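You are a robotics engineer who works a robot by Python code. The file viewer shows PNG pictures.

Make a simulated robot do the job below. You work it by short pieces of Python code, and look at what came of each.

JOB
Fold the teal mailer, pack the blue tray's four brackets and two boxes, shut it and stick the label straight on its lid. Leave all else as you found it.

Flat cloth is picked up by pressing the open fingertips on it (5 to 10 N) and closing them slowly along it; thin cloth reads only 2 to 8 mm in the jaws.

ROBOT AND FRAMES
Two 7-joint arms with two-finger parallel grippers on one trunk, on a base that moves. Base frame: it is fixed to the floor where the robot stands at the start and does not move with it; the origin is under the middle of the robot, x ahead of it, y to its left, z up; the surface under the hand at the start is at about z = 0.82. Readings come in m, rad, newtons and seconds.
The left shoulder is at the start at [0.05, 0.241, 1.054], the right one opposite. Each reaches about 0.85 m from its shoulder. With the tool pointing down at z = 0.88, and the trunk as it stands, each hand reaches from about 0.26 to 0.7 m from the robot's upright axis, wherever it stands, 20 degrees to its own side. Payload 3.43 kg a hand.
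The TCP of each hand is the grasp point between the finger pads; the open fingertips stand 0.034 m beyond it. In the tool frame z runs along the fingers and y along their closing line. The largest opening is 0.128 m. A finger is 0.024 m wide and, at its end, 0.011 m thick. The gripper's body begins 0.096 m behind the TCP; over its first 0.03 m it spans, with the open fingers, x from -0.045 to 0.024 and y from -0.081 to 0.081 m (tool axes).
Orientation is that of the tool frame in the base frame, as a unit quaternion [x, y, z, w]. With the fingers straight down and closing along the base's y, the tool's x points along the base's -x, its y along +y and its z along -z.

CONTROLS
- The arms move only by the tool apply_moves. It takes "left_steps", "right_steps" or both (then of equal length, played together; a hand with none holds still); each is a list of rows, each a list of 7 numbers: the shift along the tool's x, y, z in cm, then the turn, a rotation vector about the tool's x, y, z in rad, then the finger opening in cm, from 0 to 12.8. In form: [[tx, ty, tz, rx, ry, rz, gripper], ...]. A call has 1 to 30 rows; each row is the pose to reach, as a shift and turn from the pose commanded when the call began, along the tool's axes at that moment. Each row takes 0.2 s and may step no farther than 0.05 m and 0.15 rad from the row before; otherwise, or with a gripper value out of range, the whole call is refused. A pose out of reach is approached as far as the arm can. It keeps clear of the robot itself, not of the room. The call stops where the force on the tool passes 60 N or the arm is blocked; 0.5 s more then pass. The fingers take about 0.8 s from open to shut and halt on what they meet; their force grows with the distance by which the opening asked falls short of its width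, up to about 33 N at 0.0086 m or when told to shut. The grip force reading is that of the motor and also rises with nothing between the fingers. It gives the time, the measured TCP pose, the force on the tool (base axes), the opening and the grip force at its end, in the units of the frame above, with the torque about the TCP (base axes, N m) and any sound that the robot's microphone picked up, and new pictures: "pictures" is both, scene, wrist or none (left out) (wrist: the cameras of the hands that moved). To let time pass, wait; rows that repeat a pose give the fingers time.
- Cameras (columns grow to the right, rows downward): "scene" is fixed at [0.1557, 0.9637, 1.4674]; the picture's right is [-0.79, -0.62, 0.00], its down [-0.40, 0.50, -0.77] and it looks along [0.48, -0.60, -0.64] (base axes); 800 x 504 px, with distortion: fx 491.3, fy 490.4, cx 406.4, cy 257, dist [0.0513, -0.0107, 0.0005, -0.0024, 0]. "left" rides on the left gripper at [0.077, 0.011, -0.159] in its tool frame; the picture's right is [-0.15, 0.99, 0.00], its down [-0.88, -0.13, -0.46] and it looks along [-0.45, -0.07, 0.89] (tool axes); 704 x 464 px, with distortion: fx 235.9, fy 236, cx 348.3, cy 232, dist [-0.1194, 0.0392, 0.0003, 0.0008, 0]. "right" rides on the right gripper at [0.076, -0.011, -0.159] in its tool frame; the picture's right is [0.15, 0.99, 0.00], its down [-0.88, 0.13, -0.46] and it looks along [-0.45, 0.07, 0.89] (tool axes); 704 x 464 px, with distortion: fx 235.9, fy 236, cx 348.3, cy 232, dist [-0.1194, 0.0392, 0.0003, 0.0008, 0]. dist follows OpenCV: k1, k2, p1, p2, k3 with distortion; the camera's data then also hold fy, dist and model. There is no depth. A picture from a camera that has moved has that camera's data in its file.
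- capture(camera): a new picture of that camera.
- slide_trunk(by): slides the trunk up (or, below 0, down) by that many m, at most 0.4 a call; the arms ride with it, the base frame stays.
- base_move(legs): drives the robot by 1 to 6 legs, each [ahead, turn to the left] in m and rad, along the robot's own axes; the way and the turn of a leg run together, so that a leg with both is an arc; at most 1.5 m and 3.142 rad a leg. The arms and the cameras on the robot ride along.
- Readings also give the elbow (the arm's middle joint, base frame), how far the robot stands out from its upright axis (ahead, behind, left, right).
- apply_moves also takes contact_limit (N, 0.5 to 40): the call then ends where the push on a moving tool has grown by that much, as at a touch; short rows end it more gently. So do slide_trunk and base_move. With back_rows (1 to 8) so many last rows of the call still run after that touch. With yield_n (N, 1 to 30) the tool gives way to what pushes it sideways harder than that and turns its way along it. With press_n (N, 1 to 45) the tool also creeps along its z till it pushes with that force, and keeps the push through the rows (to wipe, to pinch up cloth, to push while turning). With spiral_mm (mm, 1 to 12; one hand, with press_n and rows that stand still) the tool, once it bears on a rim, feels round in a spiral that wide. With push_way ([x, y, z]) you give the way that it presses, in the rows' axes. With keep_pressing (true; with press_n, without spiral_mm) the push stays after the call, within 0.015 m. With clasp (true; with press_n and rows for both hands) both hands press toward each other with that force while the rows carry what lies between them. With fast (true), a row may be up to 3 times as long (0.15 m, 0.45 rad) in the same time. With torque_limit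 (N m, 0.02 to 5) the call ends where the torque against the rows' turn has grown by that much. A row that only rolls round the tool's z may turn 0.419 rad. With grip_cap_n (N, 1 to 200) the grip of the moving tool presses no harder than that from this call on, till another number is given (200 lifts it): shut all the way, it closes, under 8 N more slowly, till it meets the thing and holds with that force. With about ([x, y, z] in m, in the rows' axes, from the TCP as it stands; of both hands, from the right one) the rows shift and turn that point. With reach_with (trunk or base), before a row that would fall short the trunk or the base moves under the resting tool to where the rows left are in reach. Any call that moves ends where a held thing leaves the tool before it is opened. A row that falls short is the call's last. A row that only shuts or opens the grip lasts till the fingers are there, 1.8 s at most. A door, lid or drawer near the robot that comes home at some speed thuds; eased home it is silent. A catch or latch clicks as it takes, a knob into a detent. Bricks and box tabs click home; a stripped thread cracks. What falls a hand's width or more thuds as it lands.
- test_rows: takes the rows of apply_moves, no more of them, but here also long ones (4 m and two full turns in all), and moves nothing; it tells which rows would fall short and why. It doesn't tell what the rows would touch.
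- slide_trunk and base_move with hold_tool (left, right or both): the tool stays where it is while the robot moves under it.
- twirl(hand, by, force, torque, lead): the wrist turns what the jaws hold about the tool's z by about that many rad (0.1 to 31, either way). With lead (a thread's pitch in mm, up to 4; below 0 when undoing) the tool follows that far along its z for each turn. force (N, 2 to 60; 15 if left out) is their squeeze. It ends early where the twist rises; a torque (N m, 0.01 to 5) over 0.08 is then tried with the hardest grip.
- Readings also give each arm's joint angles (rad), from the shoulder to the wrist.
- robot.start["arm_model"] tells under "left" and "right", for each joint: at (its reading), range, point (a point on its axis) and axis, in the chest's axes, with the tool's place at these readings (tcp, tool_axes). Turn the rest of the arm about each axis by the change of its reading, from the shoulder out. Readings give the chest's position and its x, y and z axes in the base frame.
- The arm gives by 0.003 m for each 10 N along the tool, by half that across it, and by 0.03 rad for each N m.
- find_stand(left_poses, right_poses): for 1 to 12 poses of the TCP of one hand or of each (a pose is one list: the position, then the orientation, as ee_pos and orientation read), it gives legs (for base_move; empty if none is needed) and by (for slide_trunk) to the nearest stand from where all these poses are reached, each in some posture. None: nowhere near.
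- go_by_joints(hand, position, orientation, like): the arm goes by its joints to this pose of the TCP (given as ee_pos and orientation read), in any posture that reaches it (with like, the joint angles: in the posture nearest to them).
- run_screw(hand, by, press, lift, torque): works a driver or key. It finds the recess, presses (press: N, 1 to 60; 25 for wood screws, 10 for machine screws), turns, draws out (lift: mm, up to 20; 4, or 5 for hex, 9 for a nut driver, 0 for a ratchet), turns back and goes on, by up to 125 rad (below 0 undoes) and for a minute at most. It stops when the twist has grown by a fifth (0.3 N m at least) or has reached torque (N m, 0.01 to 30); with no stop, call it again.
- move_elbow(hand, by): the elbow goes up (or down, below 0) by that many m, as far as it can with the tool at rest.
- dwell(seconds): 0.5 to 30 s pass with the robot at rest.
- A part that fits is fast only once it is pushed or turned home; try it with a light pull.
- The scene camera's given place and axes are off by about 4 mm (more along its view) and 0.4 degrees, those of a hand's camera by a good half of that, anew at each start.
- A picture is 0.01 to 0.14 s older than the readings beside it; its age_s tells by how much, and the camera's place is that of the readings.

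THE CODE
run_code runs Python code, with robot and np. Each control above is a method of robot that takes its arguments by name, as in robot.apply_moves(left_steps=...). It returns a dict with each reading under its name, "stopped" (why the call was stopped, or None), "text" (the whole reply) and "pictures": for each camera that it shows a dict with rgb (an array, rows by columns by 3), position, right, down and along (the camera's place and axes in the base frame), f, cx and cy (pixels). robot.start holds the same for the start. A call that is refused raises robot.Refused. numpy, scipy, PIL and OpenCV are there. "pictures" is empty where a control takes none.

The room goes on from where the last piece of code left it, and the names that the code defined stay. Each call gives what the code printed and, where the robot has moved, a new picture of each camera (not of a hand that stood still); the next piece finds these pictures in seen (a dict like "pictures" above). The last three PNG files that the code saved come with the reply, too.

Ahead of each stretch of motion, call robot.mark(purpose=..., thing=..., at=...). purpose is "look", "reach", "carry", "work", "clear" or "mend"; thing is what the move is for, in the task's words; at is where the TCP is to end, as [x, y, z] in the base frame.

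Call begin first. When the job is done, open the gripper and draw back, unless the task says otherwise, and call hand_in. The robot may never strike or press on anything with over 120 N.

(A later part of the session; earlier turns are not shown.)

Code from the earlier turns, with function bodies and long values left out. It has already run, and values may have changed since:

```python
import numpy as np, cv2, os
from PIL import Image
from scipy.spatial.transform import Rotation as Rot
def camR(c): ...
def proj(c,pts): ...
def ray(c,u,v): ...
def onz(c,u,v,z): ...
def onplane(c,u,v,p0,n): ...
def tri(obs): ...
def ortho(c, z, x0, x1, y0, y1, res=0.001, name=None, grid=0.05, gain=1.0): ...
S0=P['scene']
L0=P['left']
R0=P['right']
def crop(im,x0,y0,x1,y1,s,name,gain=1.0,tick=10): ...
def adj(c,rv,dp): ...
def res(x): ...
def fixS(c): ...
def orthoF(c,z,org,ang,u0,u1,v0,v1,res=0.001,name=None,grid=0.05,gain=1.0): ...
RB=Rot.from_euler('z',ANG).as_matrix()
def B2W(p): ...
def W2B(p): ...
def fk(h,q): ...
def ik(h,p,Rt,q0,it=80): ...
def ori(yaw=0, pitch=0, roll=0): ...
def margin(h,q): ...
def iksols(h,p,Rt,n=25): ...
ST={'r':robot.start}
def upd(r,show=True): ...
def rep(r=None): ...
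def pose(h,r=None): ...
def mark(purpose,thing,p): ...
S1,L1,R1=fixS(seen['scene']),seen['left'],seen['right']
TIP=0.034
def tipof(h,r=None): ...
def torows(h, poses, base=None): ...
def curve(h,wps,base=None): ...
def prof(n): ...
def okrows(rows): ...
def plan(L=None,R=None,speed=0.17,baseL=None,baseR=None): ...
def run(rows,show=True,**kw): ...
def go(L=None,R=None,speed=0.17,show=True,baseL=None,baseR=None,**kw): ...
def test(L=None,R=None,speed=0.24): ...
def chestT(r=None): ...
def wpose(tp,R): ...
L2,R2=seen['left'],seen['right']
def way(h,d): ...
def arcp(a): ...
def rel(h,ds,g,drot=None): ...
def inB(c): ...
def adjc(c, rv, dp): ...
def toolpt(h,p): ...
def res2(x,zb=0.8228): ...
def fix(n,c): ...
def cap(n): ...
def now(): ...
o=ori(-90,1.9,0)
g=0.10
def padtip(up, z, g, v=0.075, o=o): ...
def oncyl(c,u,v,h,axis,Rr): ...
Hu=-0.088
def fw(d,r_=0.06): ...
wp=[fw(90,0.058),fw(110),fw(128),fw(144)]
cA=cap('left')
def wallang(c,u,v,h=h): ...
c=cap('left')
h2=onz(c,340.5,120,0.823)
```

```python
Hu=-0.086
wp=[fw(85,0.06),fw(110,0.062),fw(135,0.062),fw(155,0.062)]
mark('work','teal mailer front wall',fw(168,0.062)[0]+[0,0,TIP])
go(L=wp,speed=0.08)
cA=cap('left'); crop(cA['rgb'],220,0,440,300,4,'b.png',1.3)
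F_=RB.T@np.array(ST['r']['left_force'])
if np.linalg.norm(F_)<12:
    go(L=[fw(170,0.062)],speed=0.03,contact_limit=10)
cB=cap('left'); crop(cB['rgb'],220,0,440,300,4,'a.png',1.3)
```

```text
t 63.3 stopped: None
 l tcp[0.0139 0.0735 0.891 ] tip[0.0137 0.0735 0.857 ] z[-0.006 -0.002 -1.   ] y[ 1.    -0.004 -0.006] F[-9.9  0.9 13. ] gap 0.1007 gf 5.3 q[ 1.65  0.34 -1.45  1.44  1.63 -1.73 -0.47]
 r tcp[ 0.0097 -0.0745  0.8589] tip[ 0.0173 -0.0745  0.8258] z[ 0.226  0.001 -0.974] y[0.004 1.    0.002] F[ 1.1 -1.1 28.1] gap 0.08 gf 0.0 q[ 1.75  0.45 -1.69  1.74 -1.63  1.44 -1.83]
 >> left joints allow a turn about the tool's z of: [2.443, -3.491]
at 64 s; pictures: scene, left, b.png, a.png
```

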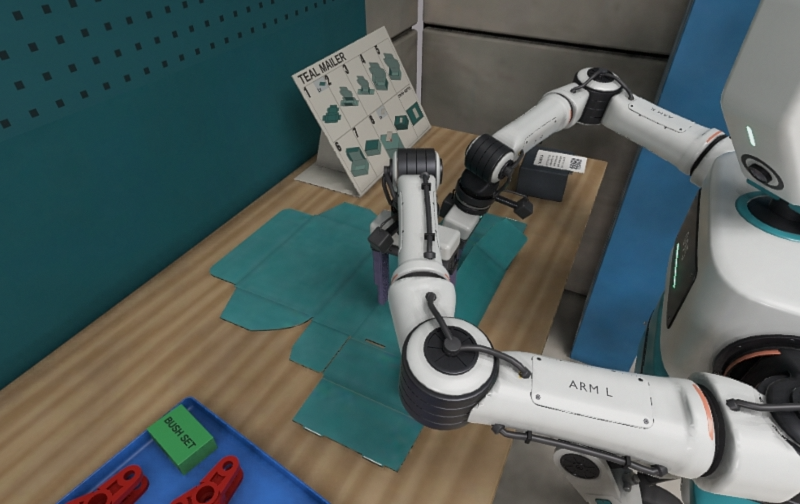

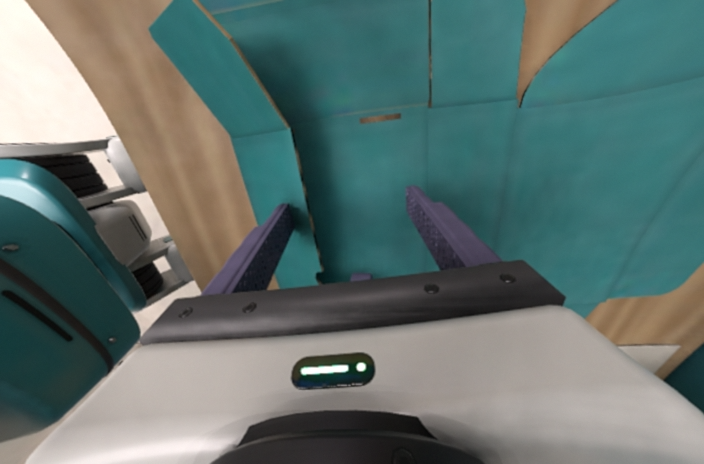

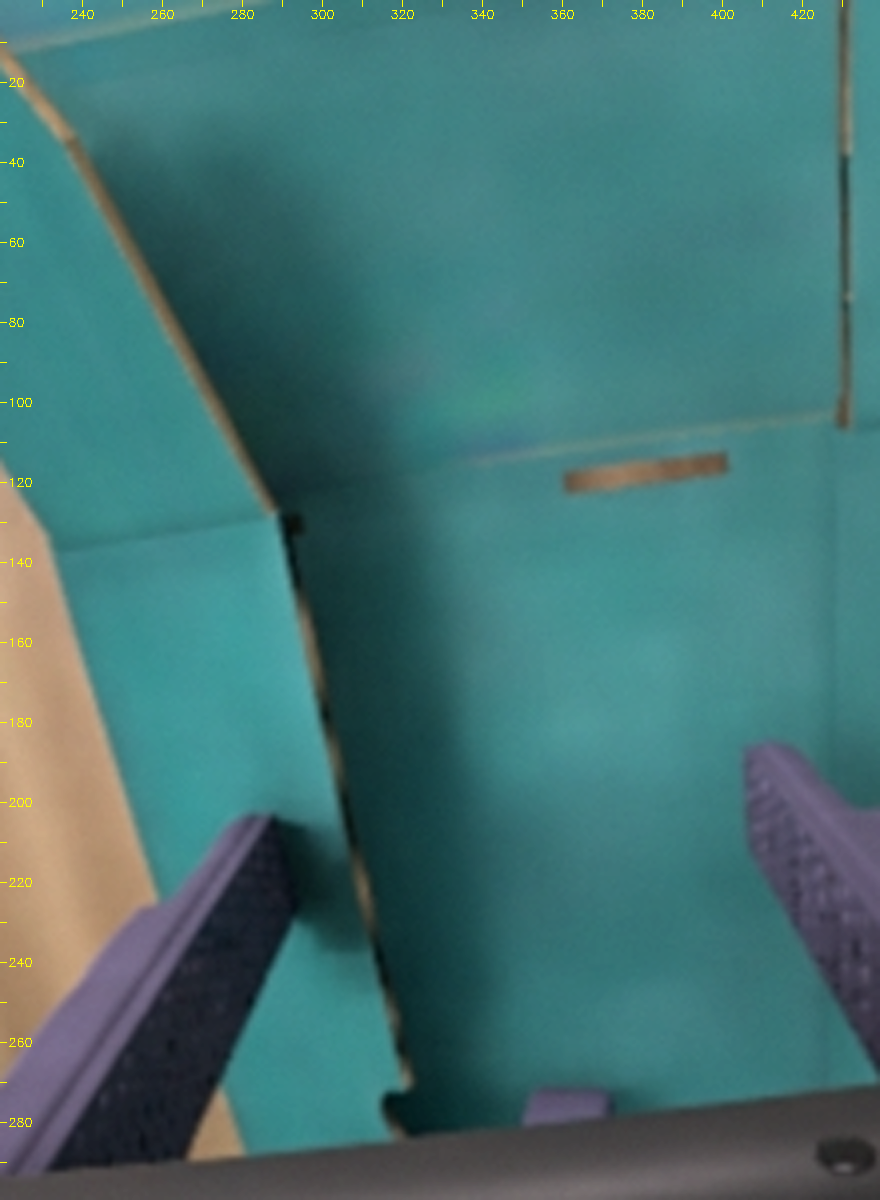

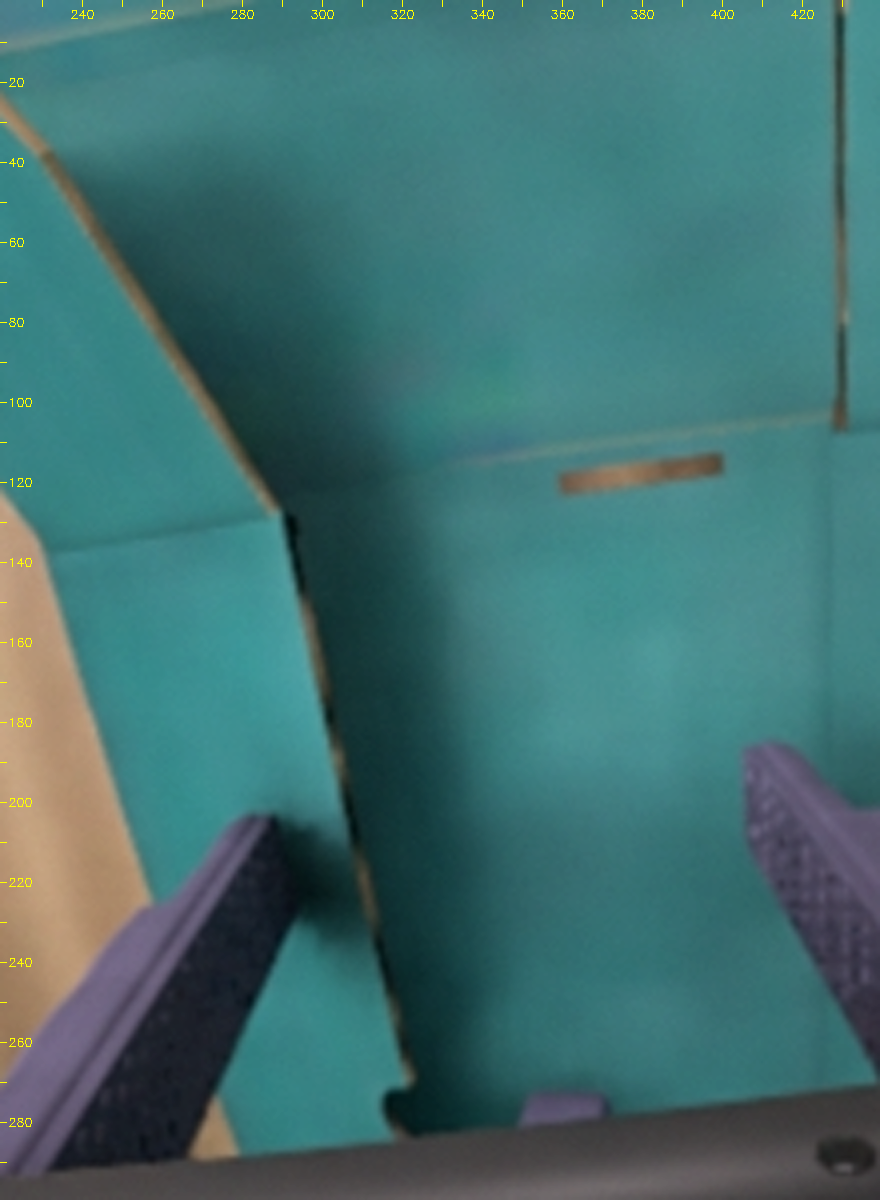

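```python
print('peak',wallang(cB,291,127.5))
mark('clear','teal mailer front wall',padtip(-0.135,0.895,g)+[0,0,TIP])
go(L=[fw(120,0.062),fw(90,0.062),(padtip(-0.135,0.895,g),o,g)],speed=0.1)
c=cap('left'); crop(c['rgb'],220,0,440,300,4,'a.png',1.3)
```

```text
peak 147.61882920682785
t 65.8 stopped: None
 l tcp[-0.0841  0.0748  0.9214] tip[-0.0818  0.075   0.8875] z[ 0.067  0.006 -0.998] y[0.998 0.004 0.067] F[-0.7  0.6 -0.1] gap 0.0992 gf 0.1 q[ 1.72  0.46 -1.4   1.9   1.71 -1.75 -0.11]
 r tcp[ 0.0099 -0.0744  0.8589] tip[ 0.0174 -0.0744  0.8257] z[ 0.22   0.001 -0.975] y[0.006 1.    0.002] F[-0.1 -0.6 28.5] gap 0.08 gf 0.1 q[ 1.76  0.45 -1.68  1.74 -1.62  1.45 -1.84]
 >> left joints allow a turn about the tool's z of: [2.793, -3.142]
at 66 s; pictures: scene, left, a.png
```

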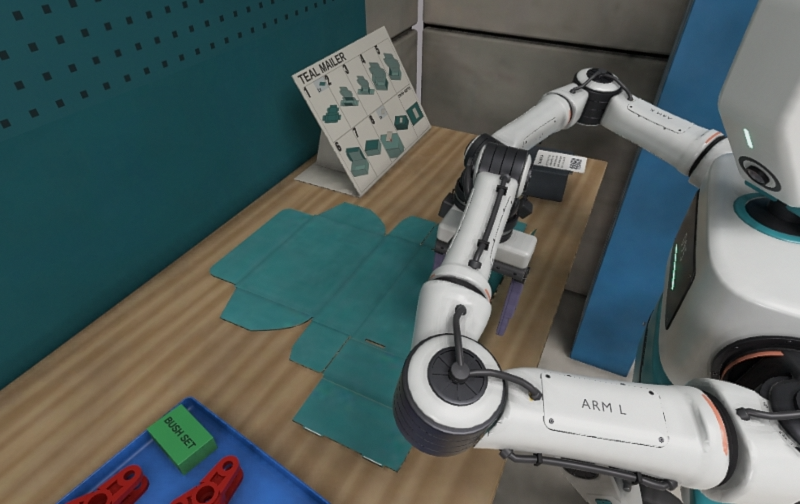

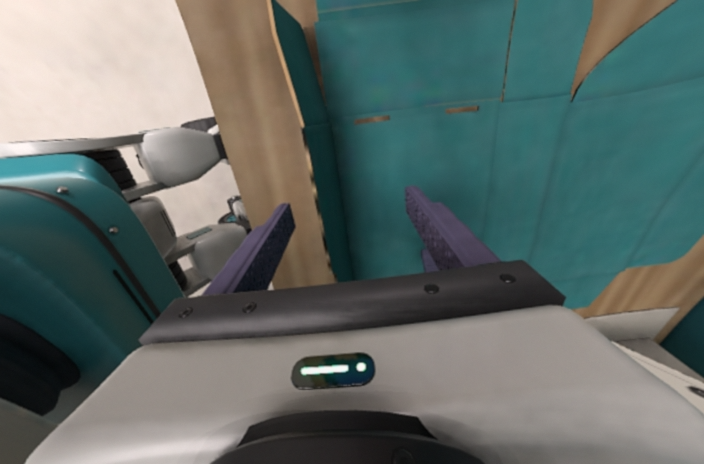

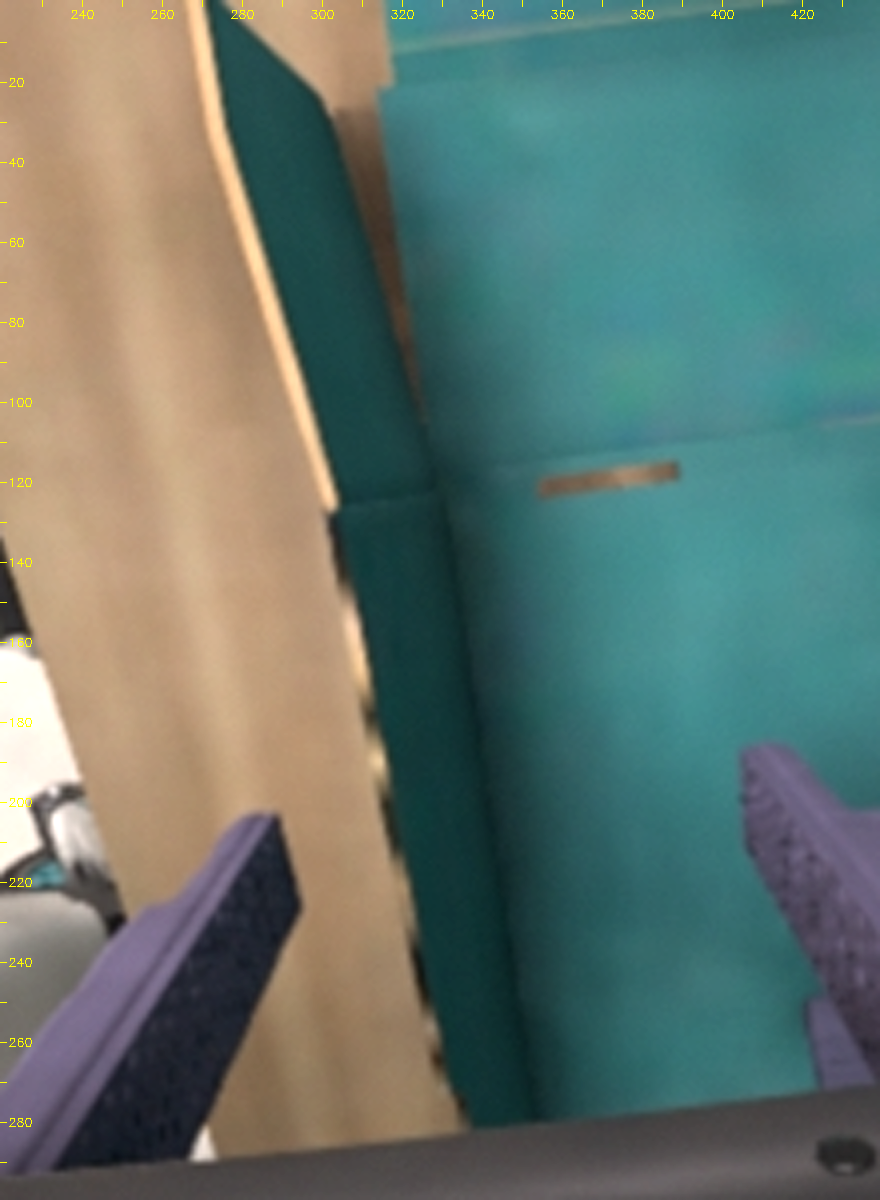

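```python
h2=onz(c,330.5,122,0.823); print(h2,wallang(c,304.8,126.8,h2))
print(onz(c,301,27,0.826), onz(c,315,22,0.823))
cs=cap('scene'); crop(cs['rgb'],440,190,580,380,6,'b.png',1.4)
cr=cap('right'); Image.fromarray(cr['rgb']).save('c.png')
```

```text
[-0.0869  0.1442  0.823 ] 77.29011613514861
[-0.0997  0.2276  0.826 ] [-0.0867  0.2306  0.823 ]
at 66 s; pictures: b.png, c.png
```

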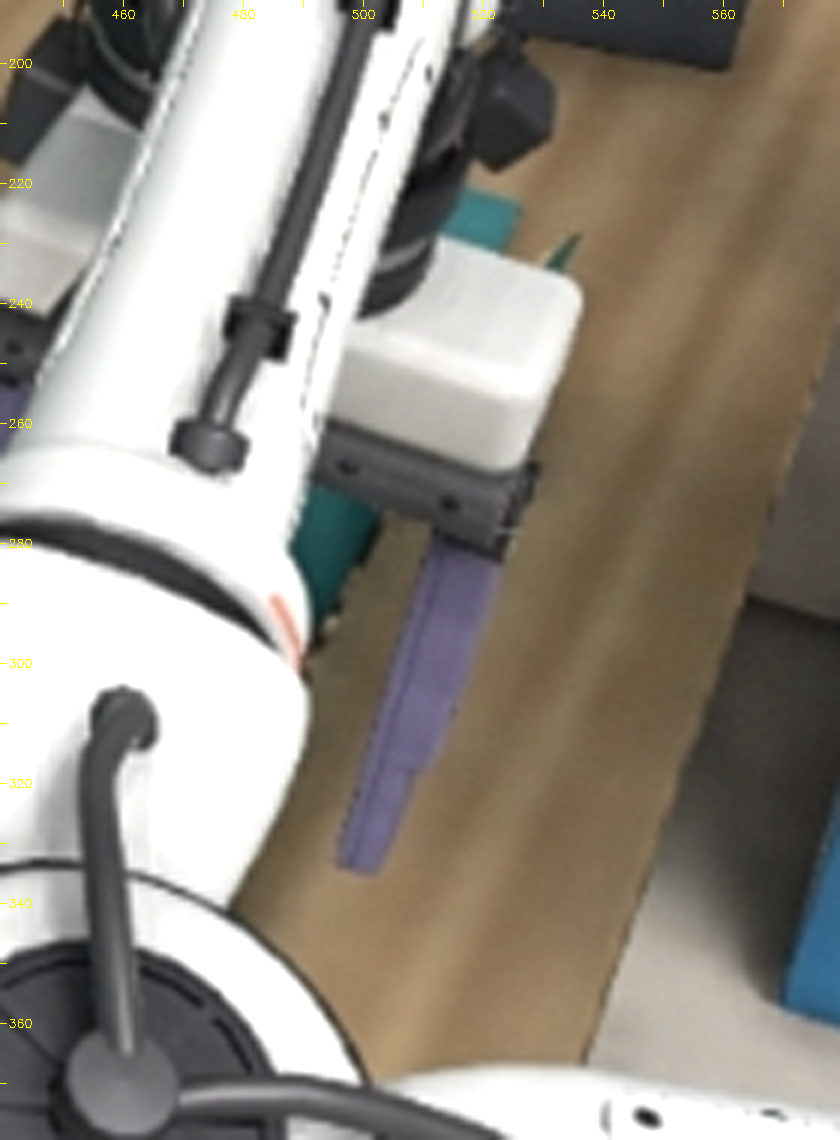

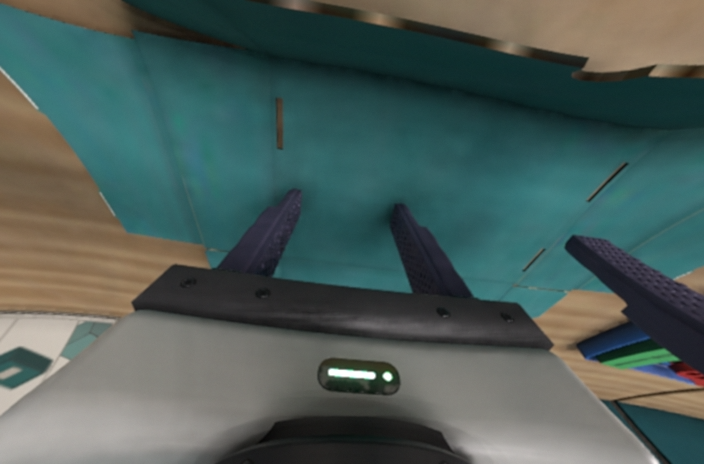

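```python
S0c=fix('scene',S0); L0c=fix('left',L0); R0c=fix('right',R0); L1c=fix('left',L1); R1c=fix('right',R1); L2c=fix('left',L2); R2c=fix('right',R2)
crop(L1['rgb'],350,120,570,300,6,'a.png',1.2)
crop(R1['rgb'],480,150,700,350,6,'b.png',1.2)
crop(L2['rgb'],520,150,704,360,6,'c.png',1.2)
```

```text
at 66 s; pictures: a.png, b.png, c.png
```

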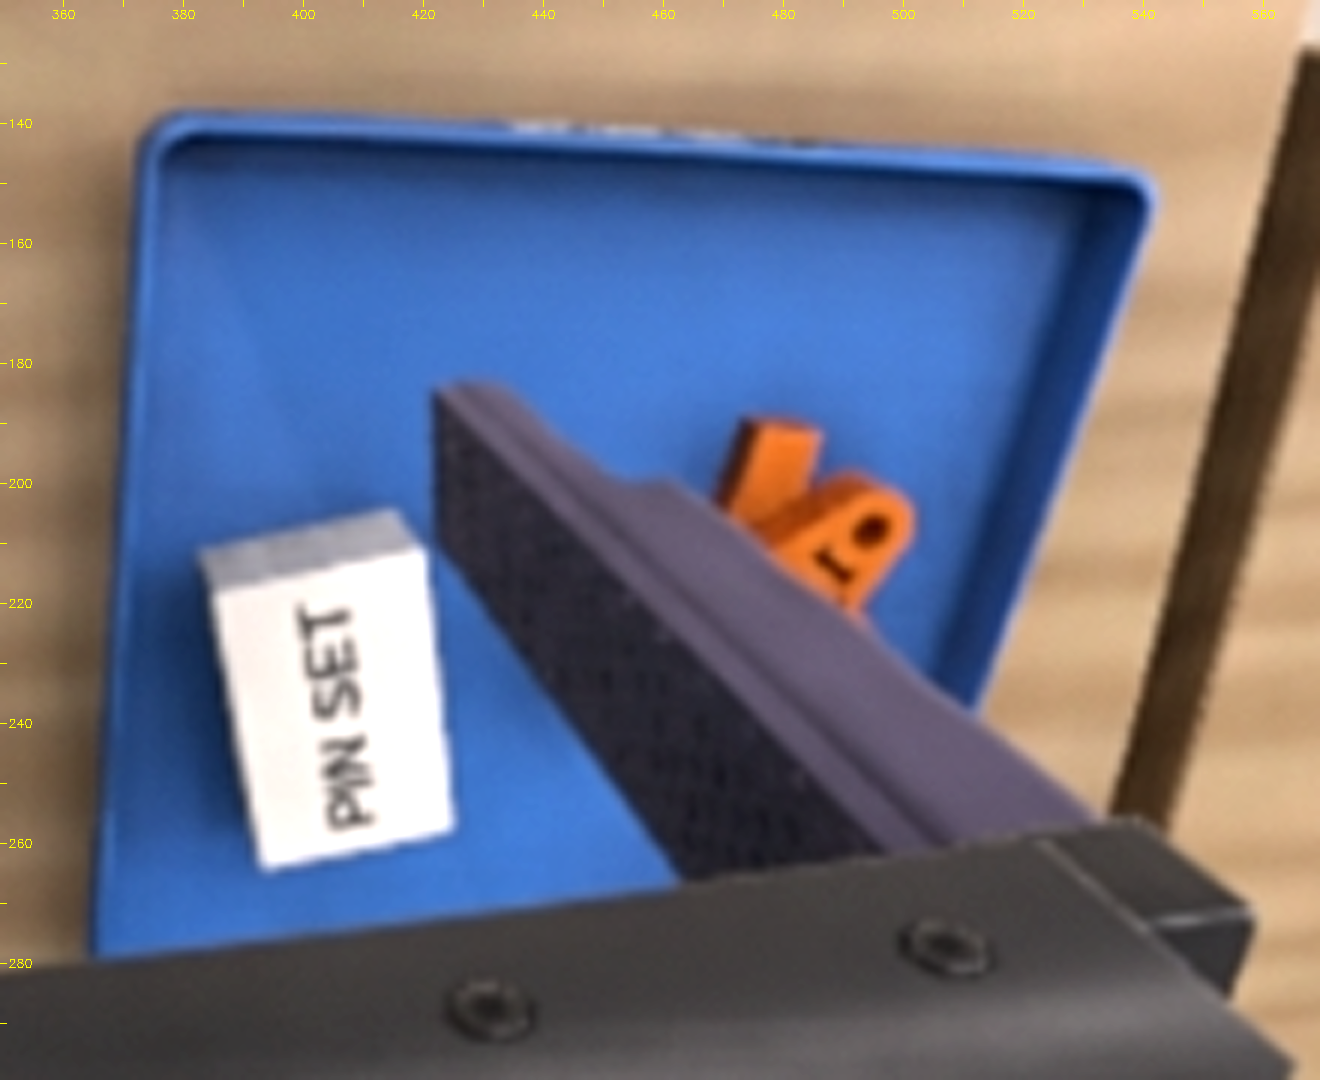

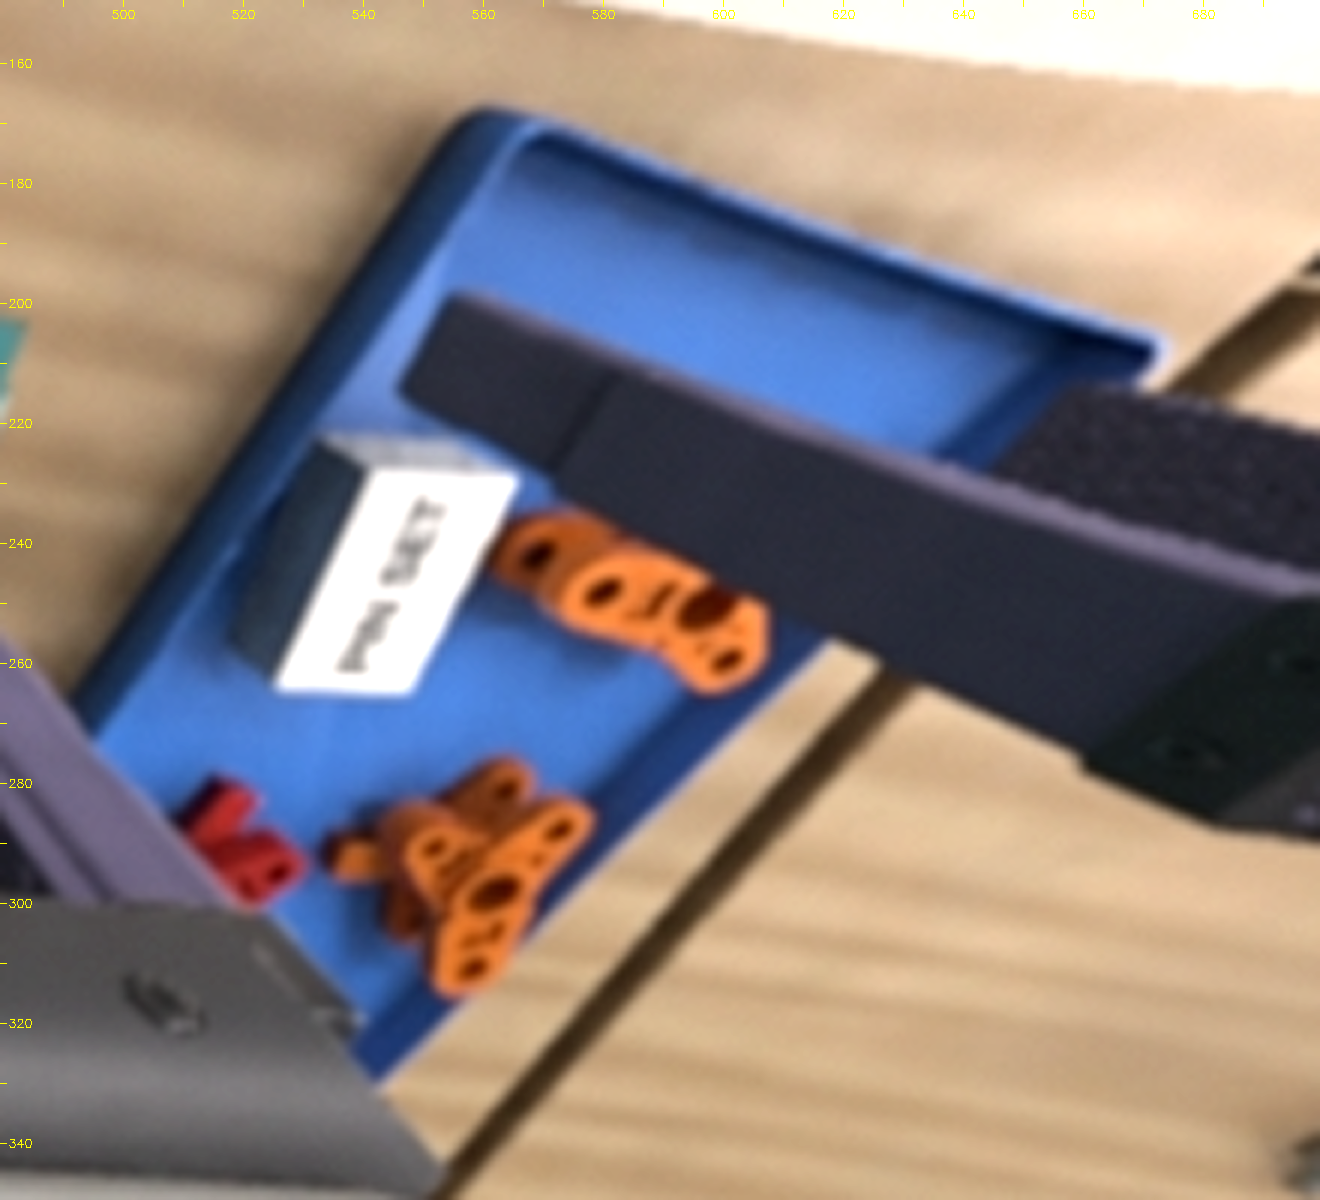

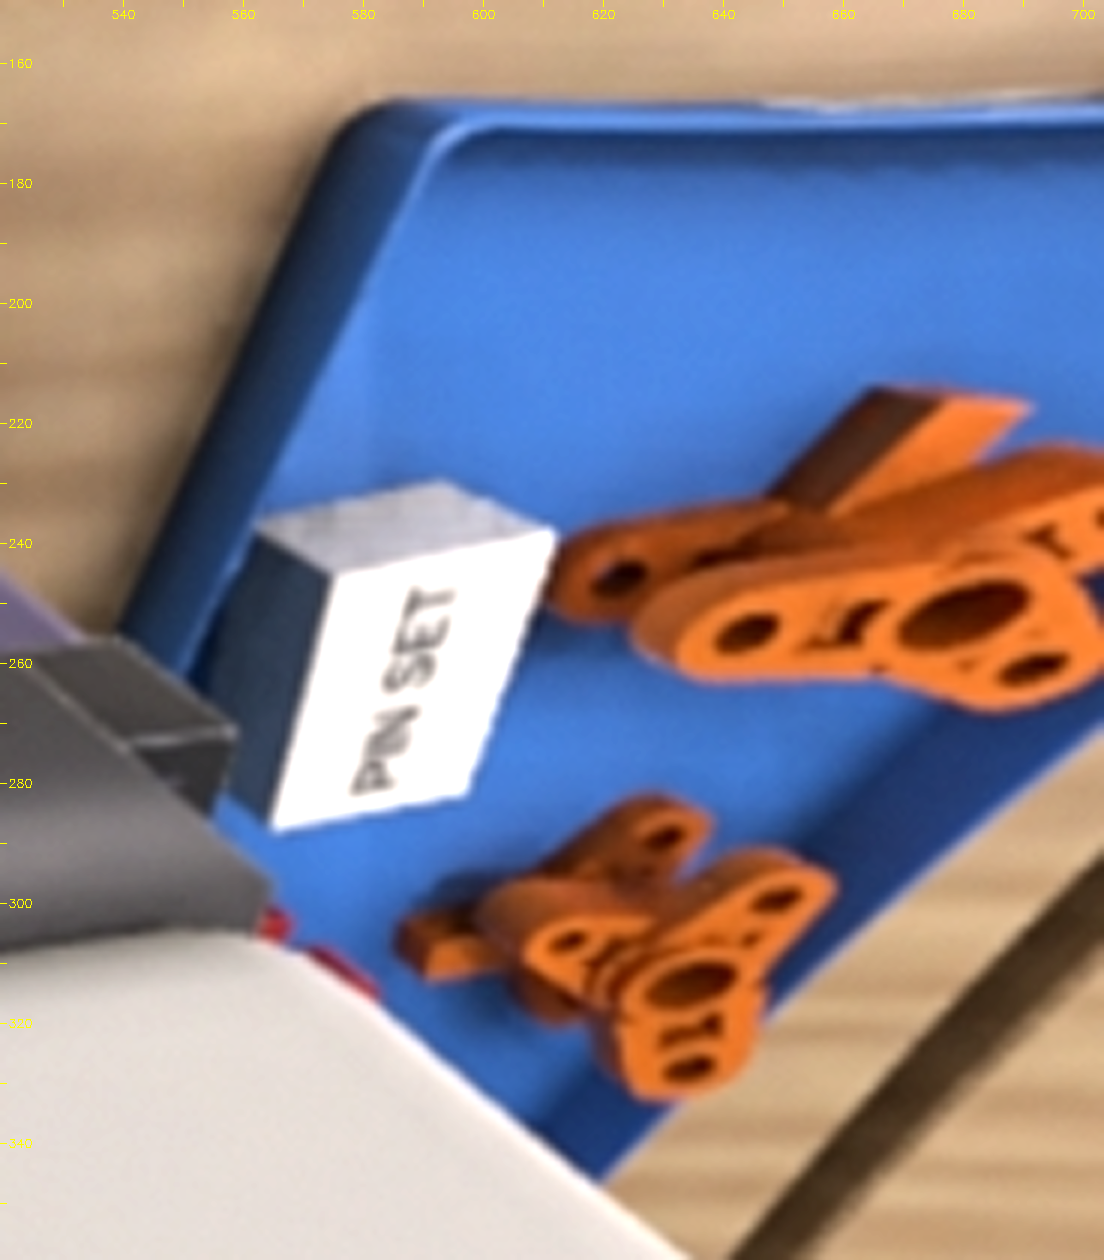

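```python
crop(S0['rgb'],50,385,340,504,5,'a.png',1.4)
crop(L0['rgb'],570,60,704,320,5,'b.png',1.2)
```

```text
at 66 s; pictures: a.png, b.png
```

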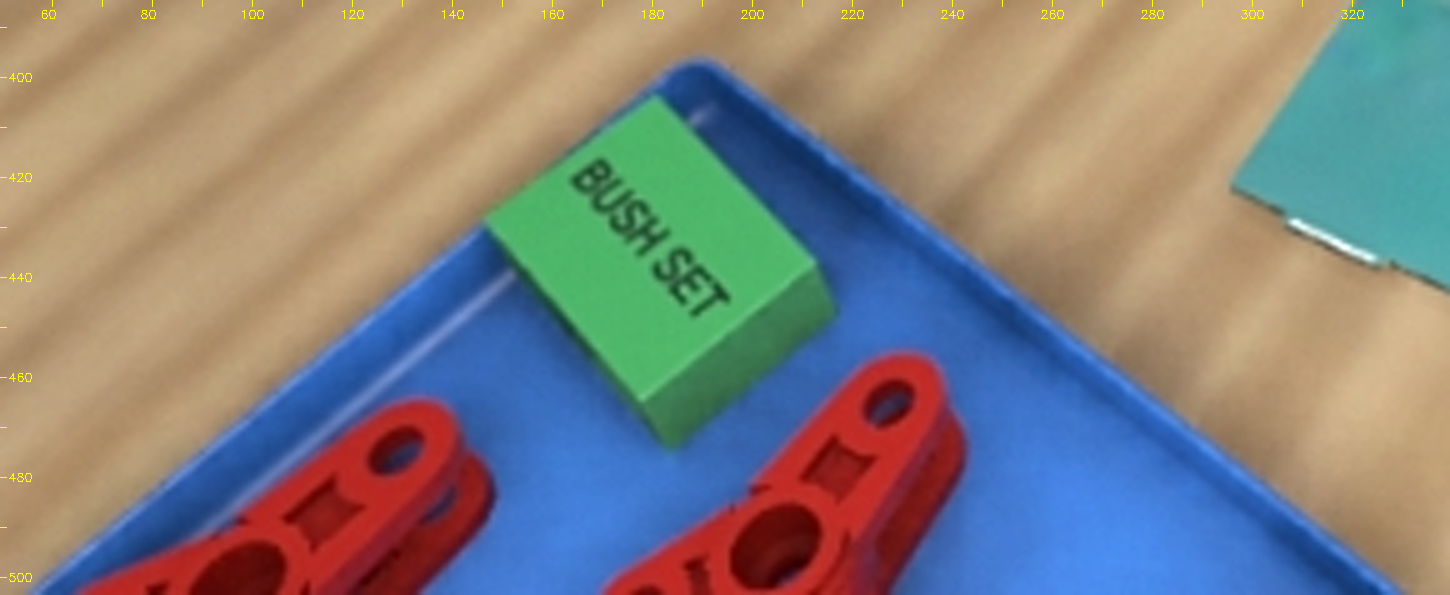

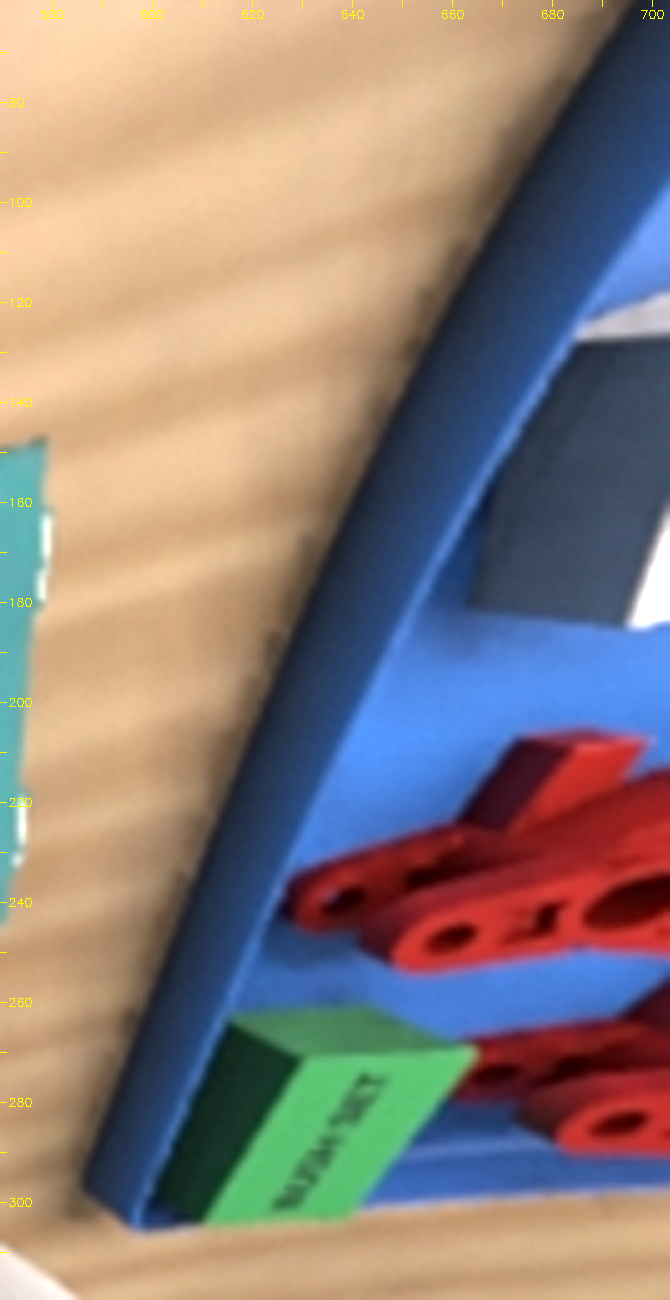

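```python
TR={'pin nr':[(L1c,384.7,217.8),(R1c,540.8,227.5),(L2c,575,245.2)],
'pin nl':[(L1c,420.3,210.7),(R1c,566.2,229),(L2c,612.3,237.8)],
'pin fl':[(L1c,425.3,257.7),(R1c,548.2,265.2),(L2c,597.3,281.7)],
'pin fr':[(L1c,393,264.5),(R1c,525.2,264.2),(L2c,564.5,287.8)],
'bush fr':[(S0c,180.9,403.3),(L0c,610.1,303.9)],'bush nr':[(S0c,212.7,437.1),(L0c,630.1,270.9)],
'bush nl':[(S0c,177.5,464.7),(L0c,665.5,268.9)],'bush fl':[(S0c,146.1,427.9),(L0c,639.9,302.9)],
'rim nr':[(L1c,376,141.5),(R1c,567.5,170.5),(L2c,595,171)],'rim fr':[(S0c,189.5,396.5),(L0c,597,305)],
'rim nl':[(L1c,540.5,150.5),(R1c,672.5,206.5)],
'o1 hub':[(R1c,597,250.3),(L2c,680,251.7)],'o2 hub':[(R1c,561.3,297.8),(L2c,634.5,313.2)],
'r1 hole':[(S0c,227.2,464.7),(L0c,659.7,247)],'r2 hole':[(S0c,128.7,474.5),(L0c,692.7,284)]}
TP={}
for k,v in TR.items():
    TP[k],e=tri(v); print(k,TP[k],e)
```

```text
pin nr [-0.0674  0.4244  0.8516] [array([-0.2,  0.1]), array([-0.1,  0.4]), array([ 0.3, -0.7])]
pin nl [-0.0724  0.4743  0.8526] [array([-0.3, -0.2]), array([-0.6,  0.5]), array([ 1.2, -0.5])]
pin fl [0.0063 0.482  0.8539] [array([-0.2, -0.1]), array([-0.7,  0.3]), array([ 1.3, -0.3])]
pin fr [0.0109 0.4319 0.8539] [array([-0.2, -0.5]), array([-0.4,  0.4]), array([ 0.7, -0. ])]
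bush fr [0.2322 0.3743 0.8517] [array([0.2, 0.4]), array([0.1, 0.4])]
bush nr [0.1568 0.3942 0.8507] [array([0.1, 0.1]), array([0. , 0.1])]
bush nl [0.1688 0.4421 0.8515] [array([0.2, 0.3]), array([0.1, 0.3])]
bush fl [0.245  0.422  0.8524] [array([0. , 0.2]), array([0. , 0.2])]
rim nr [-0.1703  0.422   0.8459] [array([-0.2,  0. ]), array([-0.2,  0.4]), array([ 0.4, -0.7])]
rim fr [0.235  0.3581 0.8455] [array([-0.,  0.]), array([0., 0.])]
rim nl [-0.1373  0.6412  0.8448] [array([-0.2, -1.6]), array([-0.4,  1.2])]
o1 hub [-0.0445  0.5518  0.8624] [array([-0.2,  0. ]), array([ 0.6, -0. ])]
o2 hub [0.0754 0.5523 0.8622] [array([-0.,  0.]), array([0.2, 0. ])]
r1 hole [0.1099 0.4172 0.8564] [array([0.1, 0.3]), array([0. , 0.3])]
r2 hole [0.2106 0.4772 0.8558] [array([0. , 0.1]), array([0. , 0.1])]
at 66 s; pictures: none, as the robot has not moved
```

```python
def Rx(d): return Rot.from_euler('x',d,degrees=True).as_matrix()
def Ry(d): return Rot.from_euler('y',d,degrees=True).as_matrix()
def Rz(d): return Rot.from_euler('z',d,degrees=True).as_matrix()
BX=dict(u=0.002,v=0.0025,yaw=-0.8,f=77,b=0,lid=0,tuck=0,fl=-8,fr=-5,bl=0,br=0,wl=0,wr=0,sl=0,sr=0,tl=0,tr=0)
HW,HL,HH=0.0905,0.1405,0.083
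def panels(b):
    # name -> (R,t,poly); panel coords: x away from its hinge, y along it, z = inner normal; inner surface at z=0
    T0=(Rz(b['yaw']),np.array([b['u'],b['v'],0.823]))
    def child(T,p,dirdeg,a):
        R,t=T; return (R@Rz(dirdeg)@Ry(-a), t+R@np.array([p[0],p[1],0]))
    out={'base':(*T0,[(-HW,-HL-.002),(HW,-HL-.002),(HW,HL+.002),(-HW,HL+.002)])}
    rect=lambda l,w:[(0,-w),(l,-w),(l,w),(0,w)]
    Tf=child(T0,(-HW,0),180,b['f']); Tb=child(T0,(HW,0),0,b['b'])
    out['f']=(*Tf,rect(HH,HL)); out['b']=(*Tb,rect(0.084,HL))
    ear=lambda s:[(0,s*0.004),(0.0865,s*0.004),(0.0865,s*0.066),(0.063,s*0.078),(0,s*0.081)]
    out['fl']=(*child(Tf,(0,-HL),-90,b['fl']),ear(1)); out['fr']=(*child(Tf,(0,HL),90,b['fr']),ear(-1))
    out['bl']=(*child(Tb,(0,HL),90,b['bl']),ear(-1)); out['br']=(*child(Tb,(0,-HL),-90,b['br']),ear(1))
    Tl=child(Tb,(0.084,0),0,b['lid']); out['lid']=(*Tl,rect(0.18,0.132))
    out['tuck']=(*child(Tl,(0.18,0),0,b['tuck']),[(0,-.128),(.06,-.127),(.074,-.12),(.078,-.108),(.078,.108),(.074,.12),(.06,.127),(0,.128)])
    wing=lambda s:[(0,s*0.003),(0.018,s*0.008),(0.038,s*0.024),(0.058,s*0.048),(0.076,s*0.078),(0.076,s*0.147),(0,s*0.174)]
    out['wl']=(*child(Tl,(0,0.132),90,b['wl']),wing(-1)); out['wr']=(*child(Tl,(0,-0.132),-90,b['wr']),wing(1))
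    for s,n in((1,'l'),(-1,'r')):
        To=child(T0,(0,s*(HL+0.002)),s*90,b['s'+n]); out['s'+n]=(*To,rect(0.084,0.0915))
        Ts=child(To,(0.084,0),0,b['t'+n]/2); out['st'+n]=(*Ts,rect(0.007,0.089))
        out['t'+n]=(*child(Ts,(0.007,0),0,b['t'+n]/2),[(0,-.088),(.08,-.085),(.08,.085),(0,.088)])
    return out
def handboxes(h,g):
    s=1 if h=='left' else -1; B=[]
    for k in(1,-1):
        lo,hi=sorted([k*g/2,k*(g/2+0.011)]); B.append(('tip%+d'%k,[-.012,lo,.010],[.012,hi,.034]))
        lo,hi=sorted([k*g/2,k*(g/2+0.018)]); B.append(('fin%+d'%k,[-.012,lo,-.096],[.012,hi,.010]))
    B+=[('rail',[-.03,-.078,-.126],[.024,.078,-.096]),('house',[-.045,-.06,-.16],[.03,.06,-.11]),('motor',[-.07,-.025,-.17],[-.04,.025,-.115]),
        ('neck',[-.042,-.042,-.21],[.042,.042,-.16]),('wrist',[-.052,-.052,-.288],[.052,.052,-.2]),('cam',[.065,s*.011-.016,-.19],[.105,s*.011+.016,-.152])]
    return B
EDG=[(a,b) for a in range(8) for b in range(a) if bin(a^b).count('1')==1]
def corners(lo,hi): return np.array([[(lo,hi)[(i>>k)&1][k] for k in range(3)] for i in range(8)])
def overlay(c,name,b=None,hands=None,box=None,s=2,gain=1.3,only=None):
    x0,y0,x1,y1=box or (0,0,c['rgb'].shape[1],c['rgb'].shape[0])
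    im=np.clip(cv2.resize(c['rgb'][y0:y1,x0:x1],None,fx=s,fy=s,interpolation=cv2.INTER_CUBIC).astype(float)*gain,0,255).astype(np.uint8).copy()
    def seg(p,q,col):
        uv=proj(c,np.linspace(p,q,9))
        for i in range(8):
            if uv[i,0]>-2000 and uv[i+1,0]>-2000 and np.abs(uv[i]-uv[i+1]).max()<200:
                a=((uv[i]-[x0,y0]+0.5)*s*8).astype(int); bb=((uv[i+1]-[x0,y0]+0.5)*s*8).astype(int)
                cv2.line(im,tuple(map(int,a)),tuple(map(int,bb)),col,1,cv2.LINE_AA,3)
    if b:
        for k,(R,t,poly) in panels(b).items():
            if only and k not in only: continue
            Pp=np.array([t+R@[x,y,0] for x,y in poly])
            for i in range(len(Pp)): seg(Pp[i],Pp[(i+1)%len(Pp)],(255,255,0))
    for h in hands or []:
        p,R=pose(h)
        for nm,lo,hi in handboxes(h,ST['r'][h+'_finger_gap']):
            C=corners(lo,hi)@R.T+p
            for a,bb in EDG: seg(C[a],C[bb],(255,0,0))
    Image.fromarray(im).save(name)
overlay(cs,'a.png',BX,['right','left'],(190,100,600,490),3)
overlay(c,'b.png',BX)
```

```text
at 66 s; pictures: a.png, b.png
```

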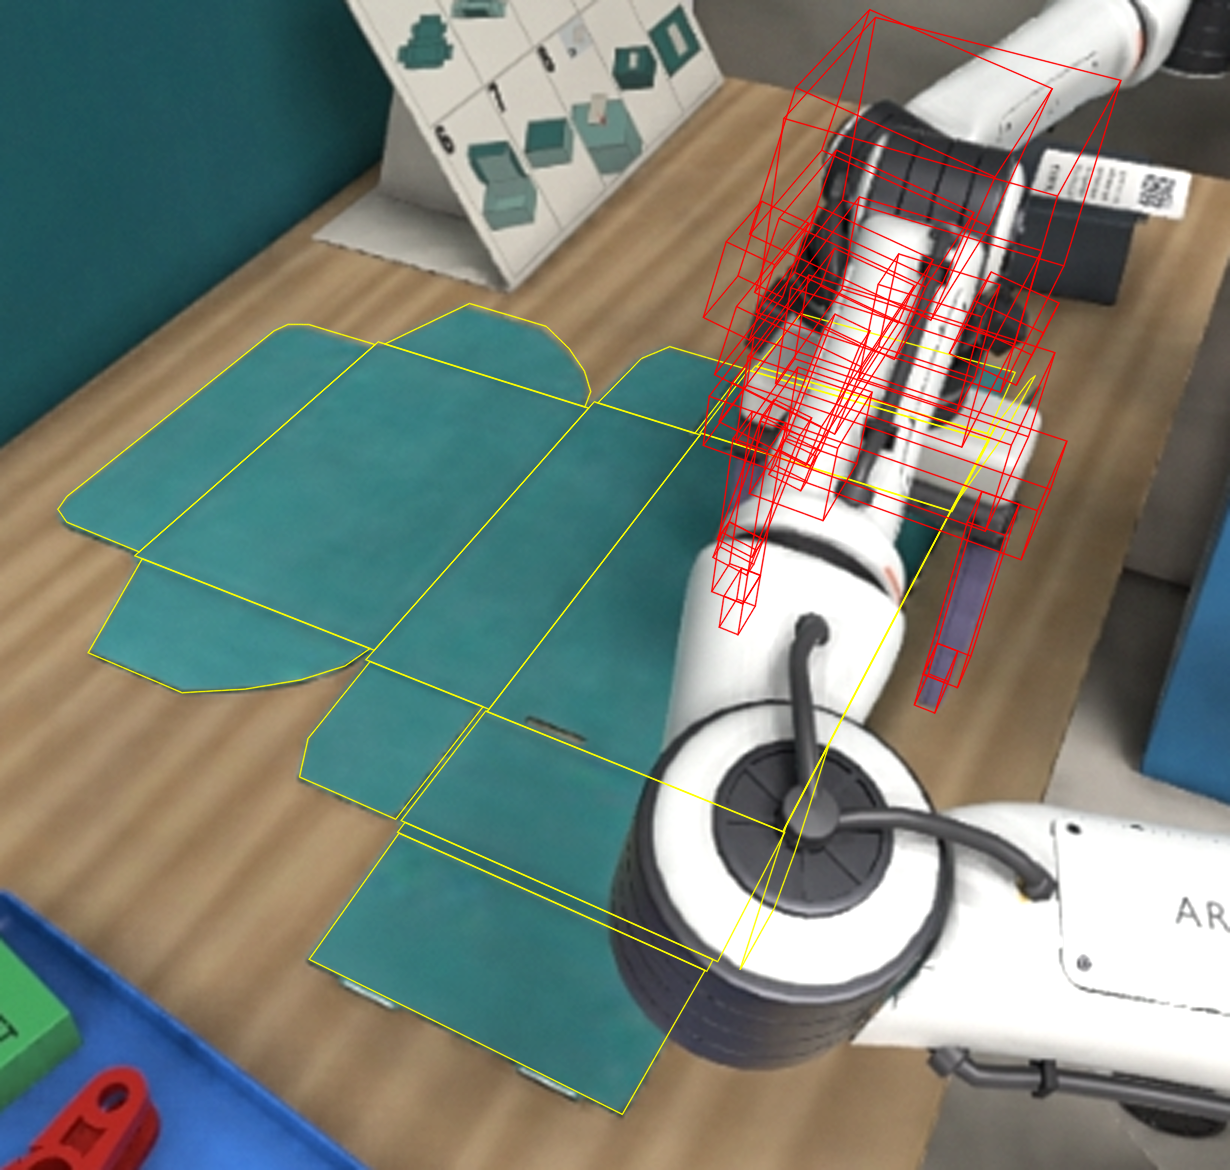

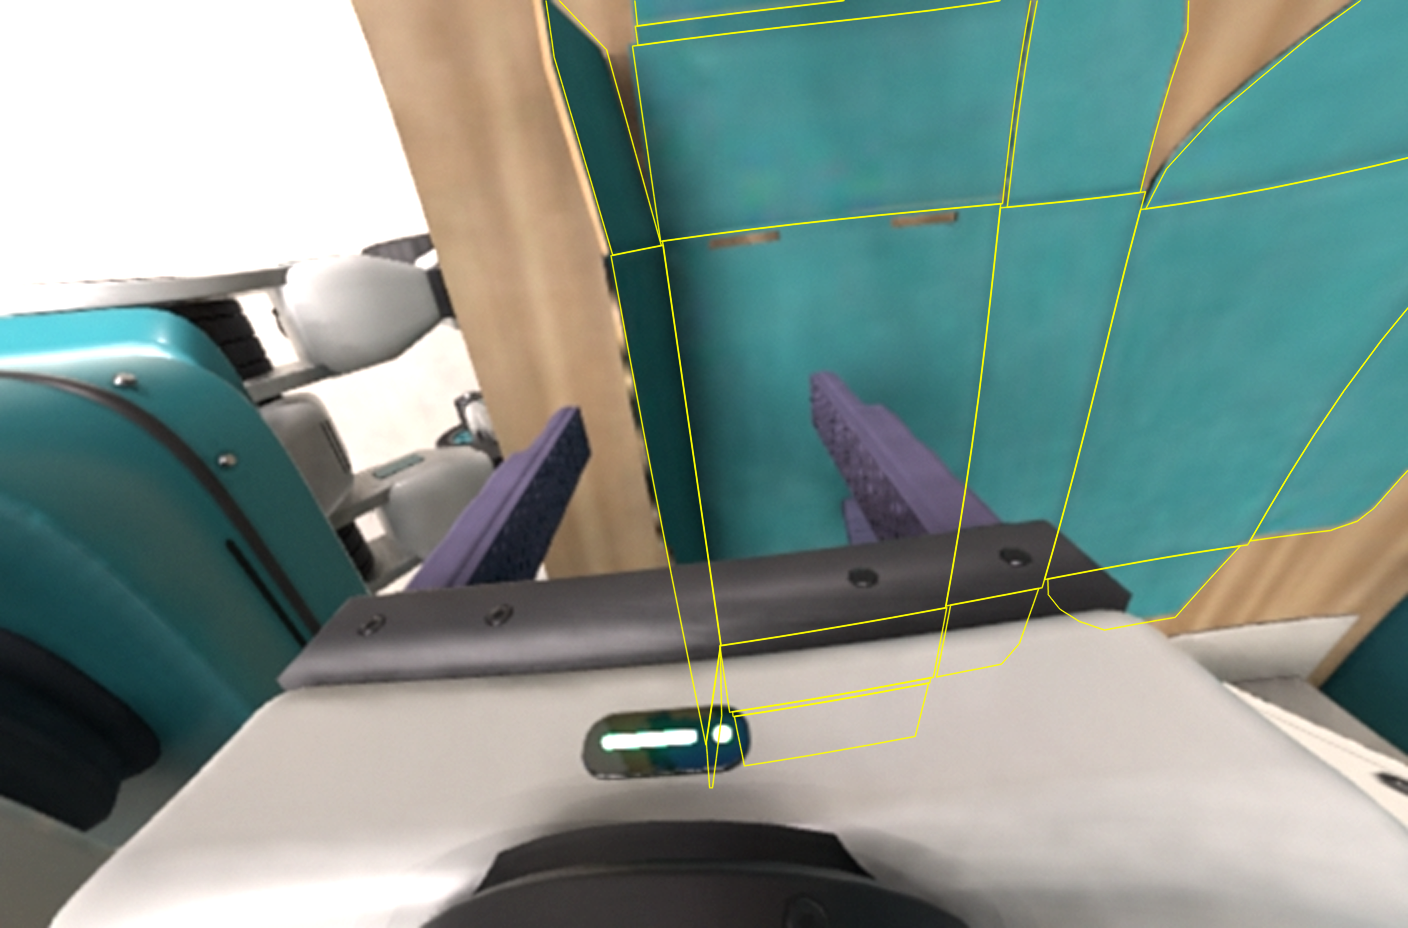

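```python
def bT(b=None):
    b=b or BX; return Rz(b['yaw']),np.array([b['u'],b['v'],0.0])
def bp(p,b=None):
    R,t=bT(b); return R@np.asarray(p,float)+t
def bo(o,b=None): return bT(b)[0]@o
g=0.124
oE=bo(ori(0,0,-1.9))
zc=0.820+(g/2+0.011)*np.sin(np.radians(1.9))
pE=bp([0.126,HL+0.0865+0.003-g/2,zc])
mark('reach','teal mailer back wall',pE+[0,0,TIP])
tl=tipof('left'); tr=tipof('right')
go(L=[(tl+[0.004,0.012,0.045],pose('left')[1],0.10)],R=[(tr+[-0.002,0,0.018],pose('right')[1],0.085)],speed=0.12)
go(L=[([-0.02,0.15,0.935],ori(-60,0,0),0.11),(pE+[-0.02,0,0.04],bo(ori(-8,0,-1.9)),g),(pE+[0,0,0.006],oE,g)],
   R=[([-0.015,-0.067,0.843],ori(0,21,0),0.11),([-0.045,-0.06,0.8335],ori(0,30,0),0.128)],speed=0.2)
mark('work','teal mailer',pose('right')[0])
upd(robot.apply_moves(right_steps=[[0,0,0,0,0,0,12.8]]*3,press_n=28,push_way=way('right',[0,0,-1]),keep_pressing=True))
c=cap('left'); cr=cap('right')
overlay(c,'a.png',BX); overlay(cr,'b.png',BX)
```

```text
t 67.4 stopped: None
 l tcp[-0.0802  0.0871  0.9653] tip[-0.0779  0.0873  0.9314] z[ 0.067  0.005 -0.998] y[0.998 0.003 0.067] F[-0.2 -0.6  0.7] gap 0.0992 gf 0.0 q[ 1.85  0.48 -1.4   1.85  1.83 -1.78 -0.16]
 r tcp[ 0.0077 -0.0744  0.8603] tip[ 0.0149 -0.0741  0.8271] z[ 0.211  0.007 -0.977] y[-0.005  1.     0.006] F[0.3 0.3 1. ] gap 0.0851 gf 0.0 q[ 1.76  0.46 -1.68  1.75 -1.61  1.46 -1.84]
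 >> left joints allow a turn about the tool's z of: [2.793, -3.84] | right joints allow a turn about the tool's z of: [4.887, -1.047]
t 71.1 stopped: None
 l tcp[0.1306 0.1715 0.864 ] tip[0.1306 0.1704 0.83  ] z[-0.002 -0.032 -0.999] y[ 0.013  0.999 -0.032] F[-0.3  0.3 -0.4] gap 0.1239 gf 0.0 q[ 1.66  0.32 -1.59  0.9   1.66 -1.62  0.56]
 r tcp[-0.0628 -0.0599  0.8641] tip[-0.0459 -0.0602  0.8346] z[ 0.499 -0.007 -0.867] y[ 0.003  1.    -0.006] F[-0.2 -0.3  0.3] gap 0.1279 gf 0.0 q[ 1.82  0.44 -1.74  2.22 -1.94  1.51 -1.33]
 >> left joints allow a turn about the tool's z of: [3.491, -2.443] | right joints allow a turn about the tool's z of: [4.538, -1.745]
t 72.0 stopped: None
 l tcp[0.1296 0.1691 0.8643] tip[0.1296 0.168  0.8303] z[-0.002 -0.032 -0.999] y[ 0.013  0.999 -0.032] F[-0.1  0.1  0.3] gap 0.1239 gf 0.0 q[ 1.66  0.32 -1.59  0.9   1.66 -1.62  0.56]
 r tcp[-0.0618 -0.0587  0.858 ] tip[-0.0444 -0.0589  0.8288] z[ 0.512 -0.004 -0.859] y[ 0.006  1.    -0.001] F[-1.2 -2.6 22.9] gap 0.1275 gf 0.0 q[ 1.8   0.44 -1.76  2.22 -1.98  1.5  -1.31]
 >> right joints allow a turn about the tool's z of: [4.538, -1.745]
at 72 s; pictures: scene, right, left, a.png, b.png
```

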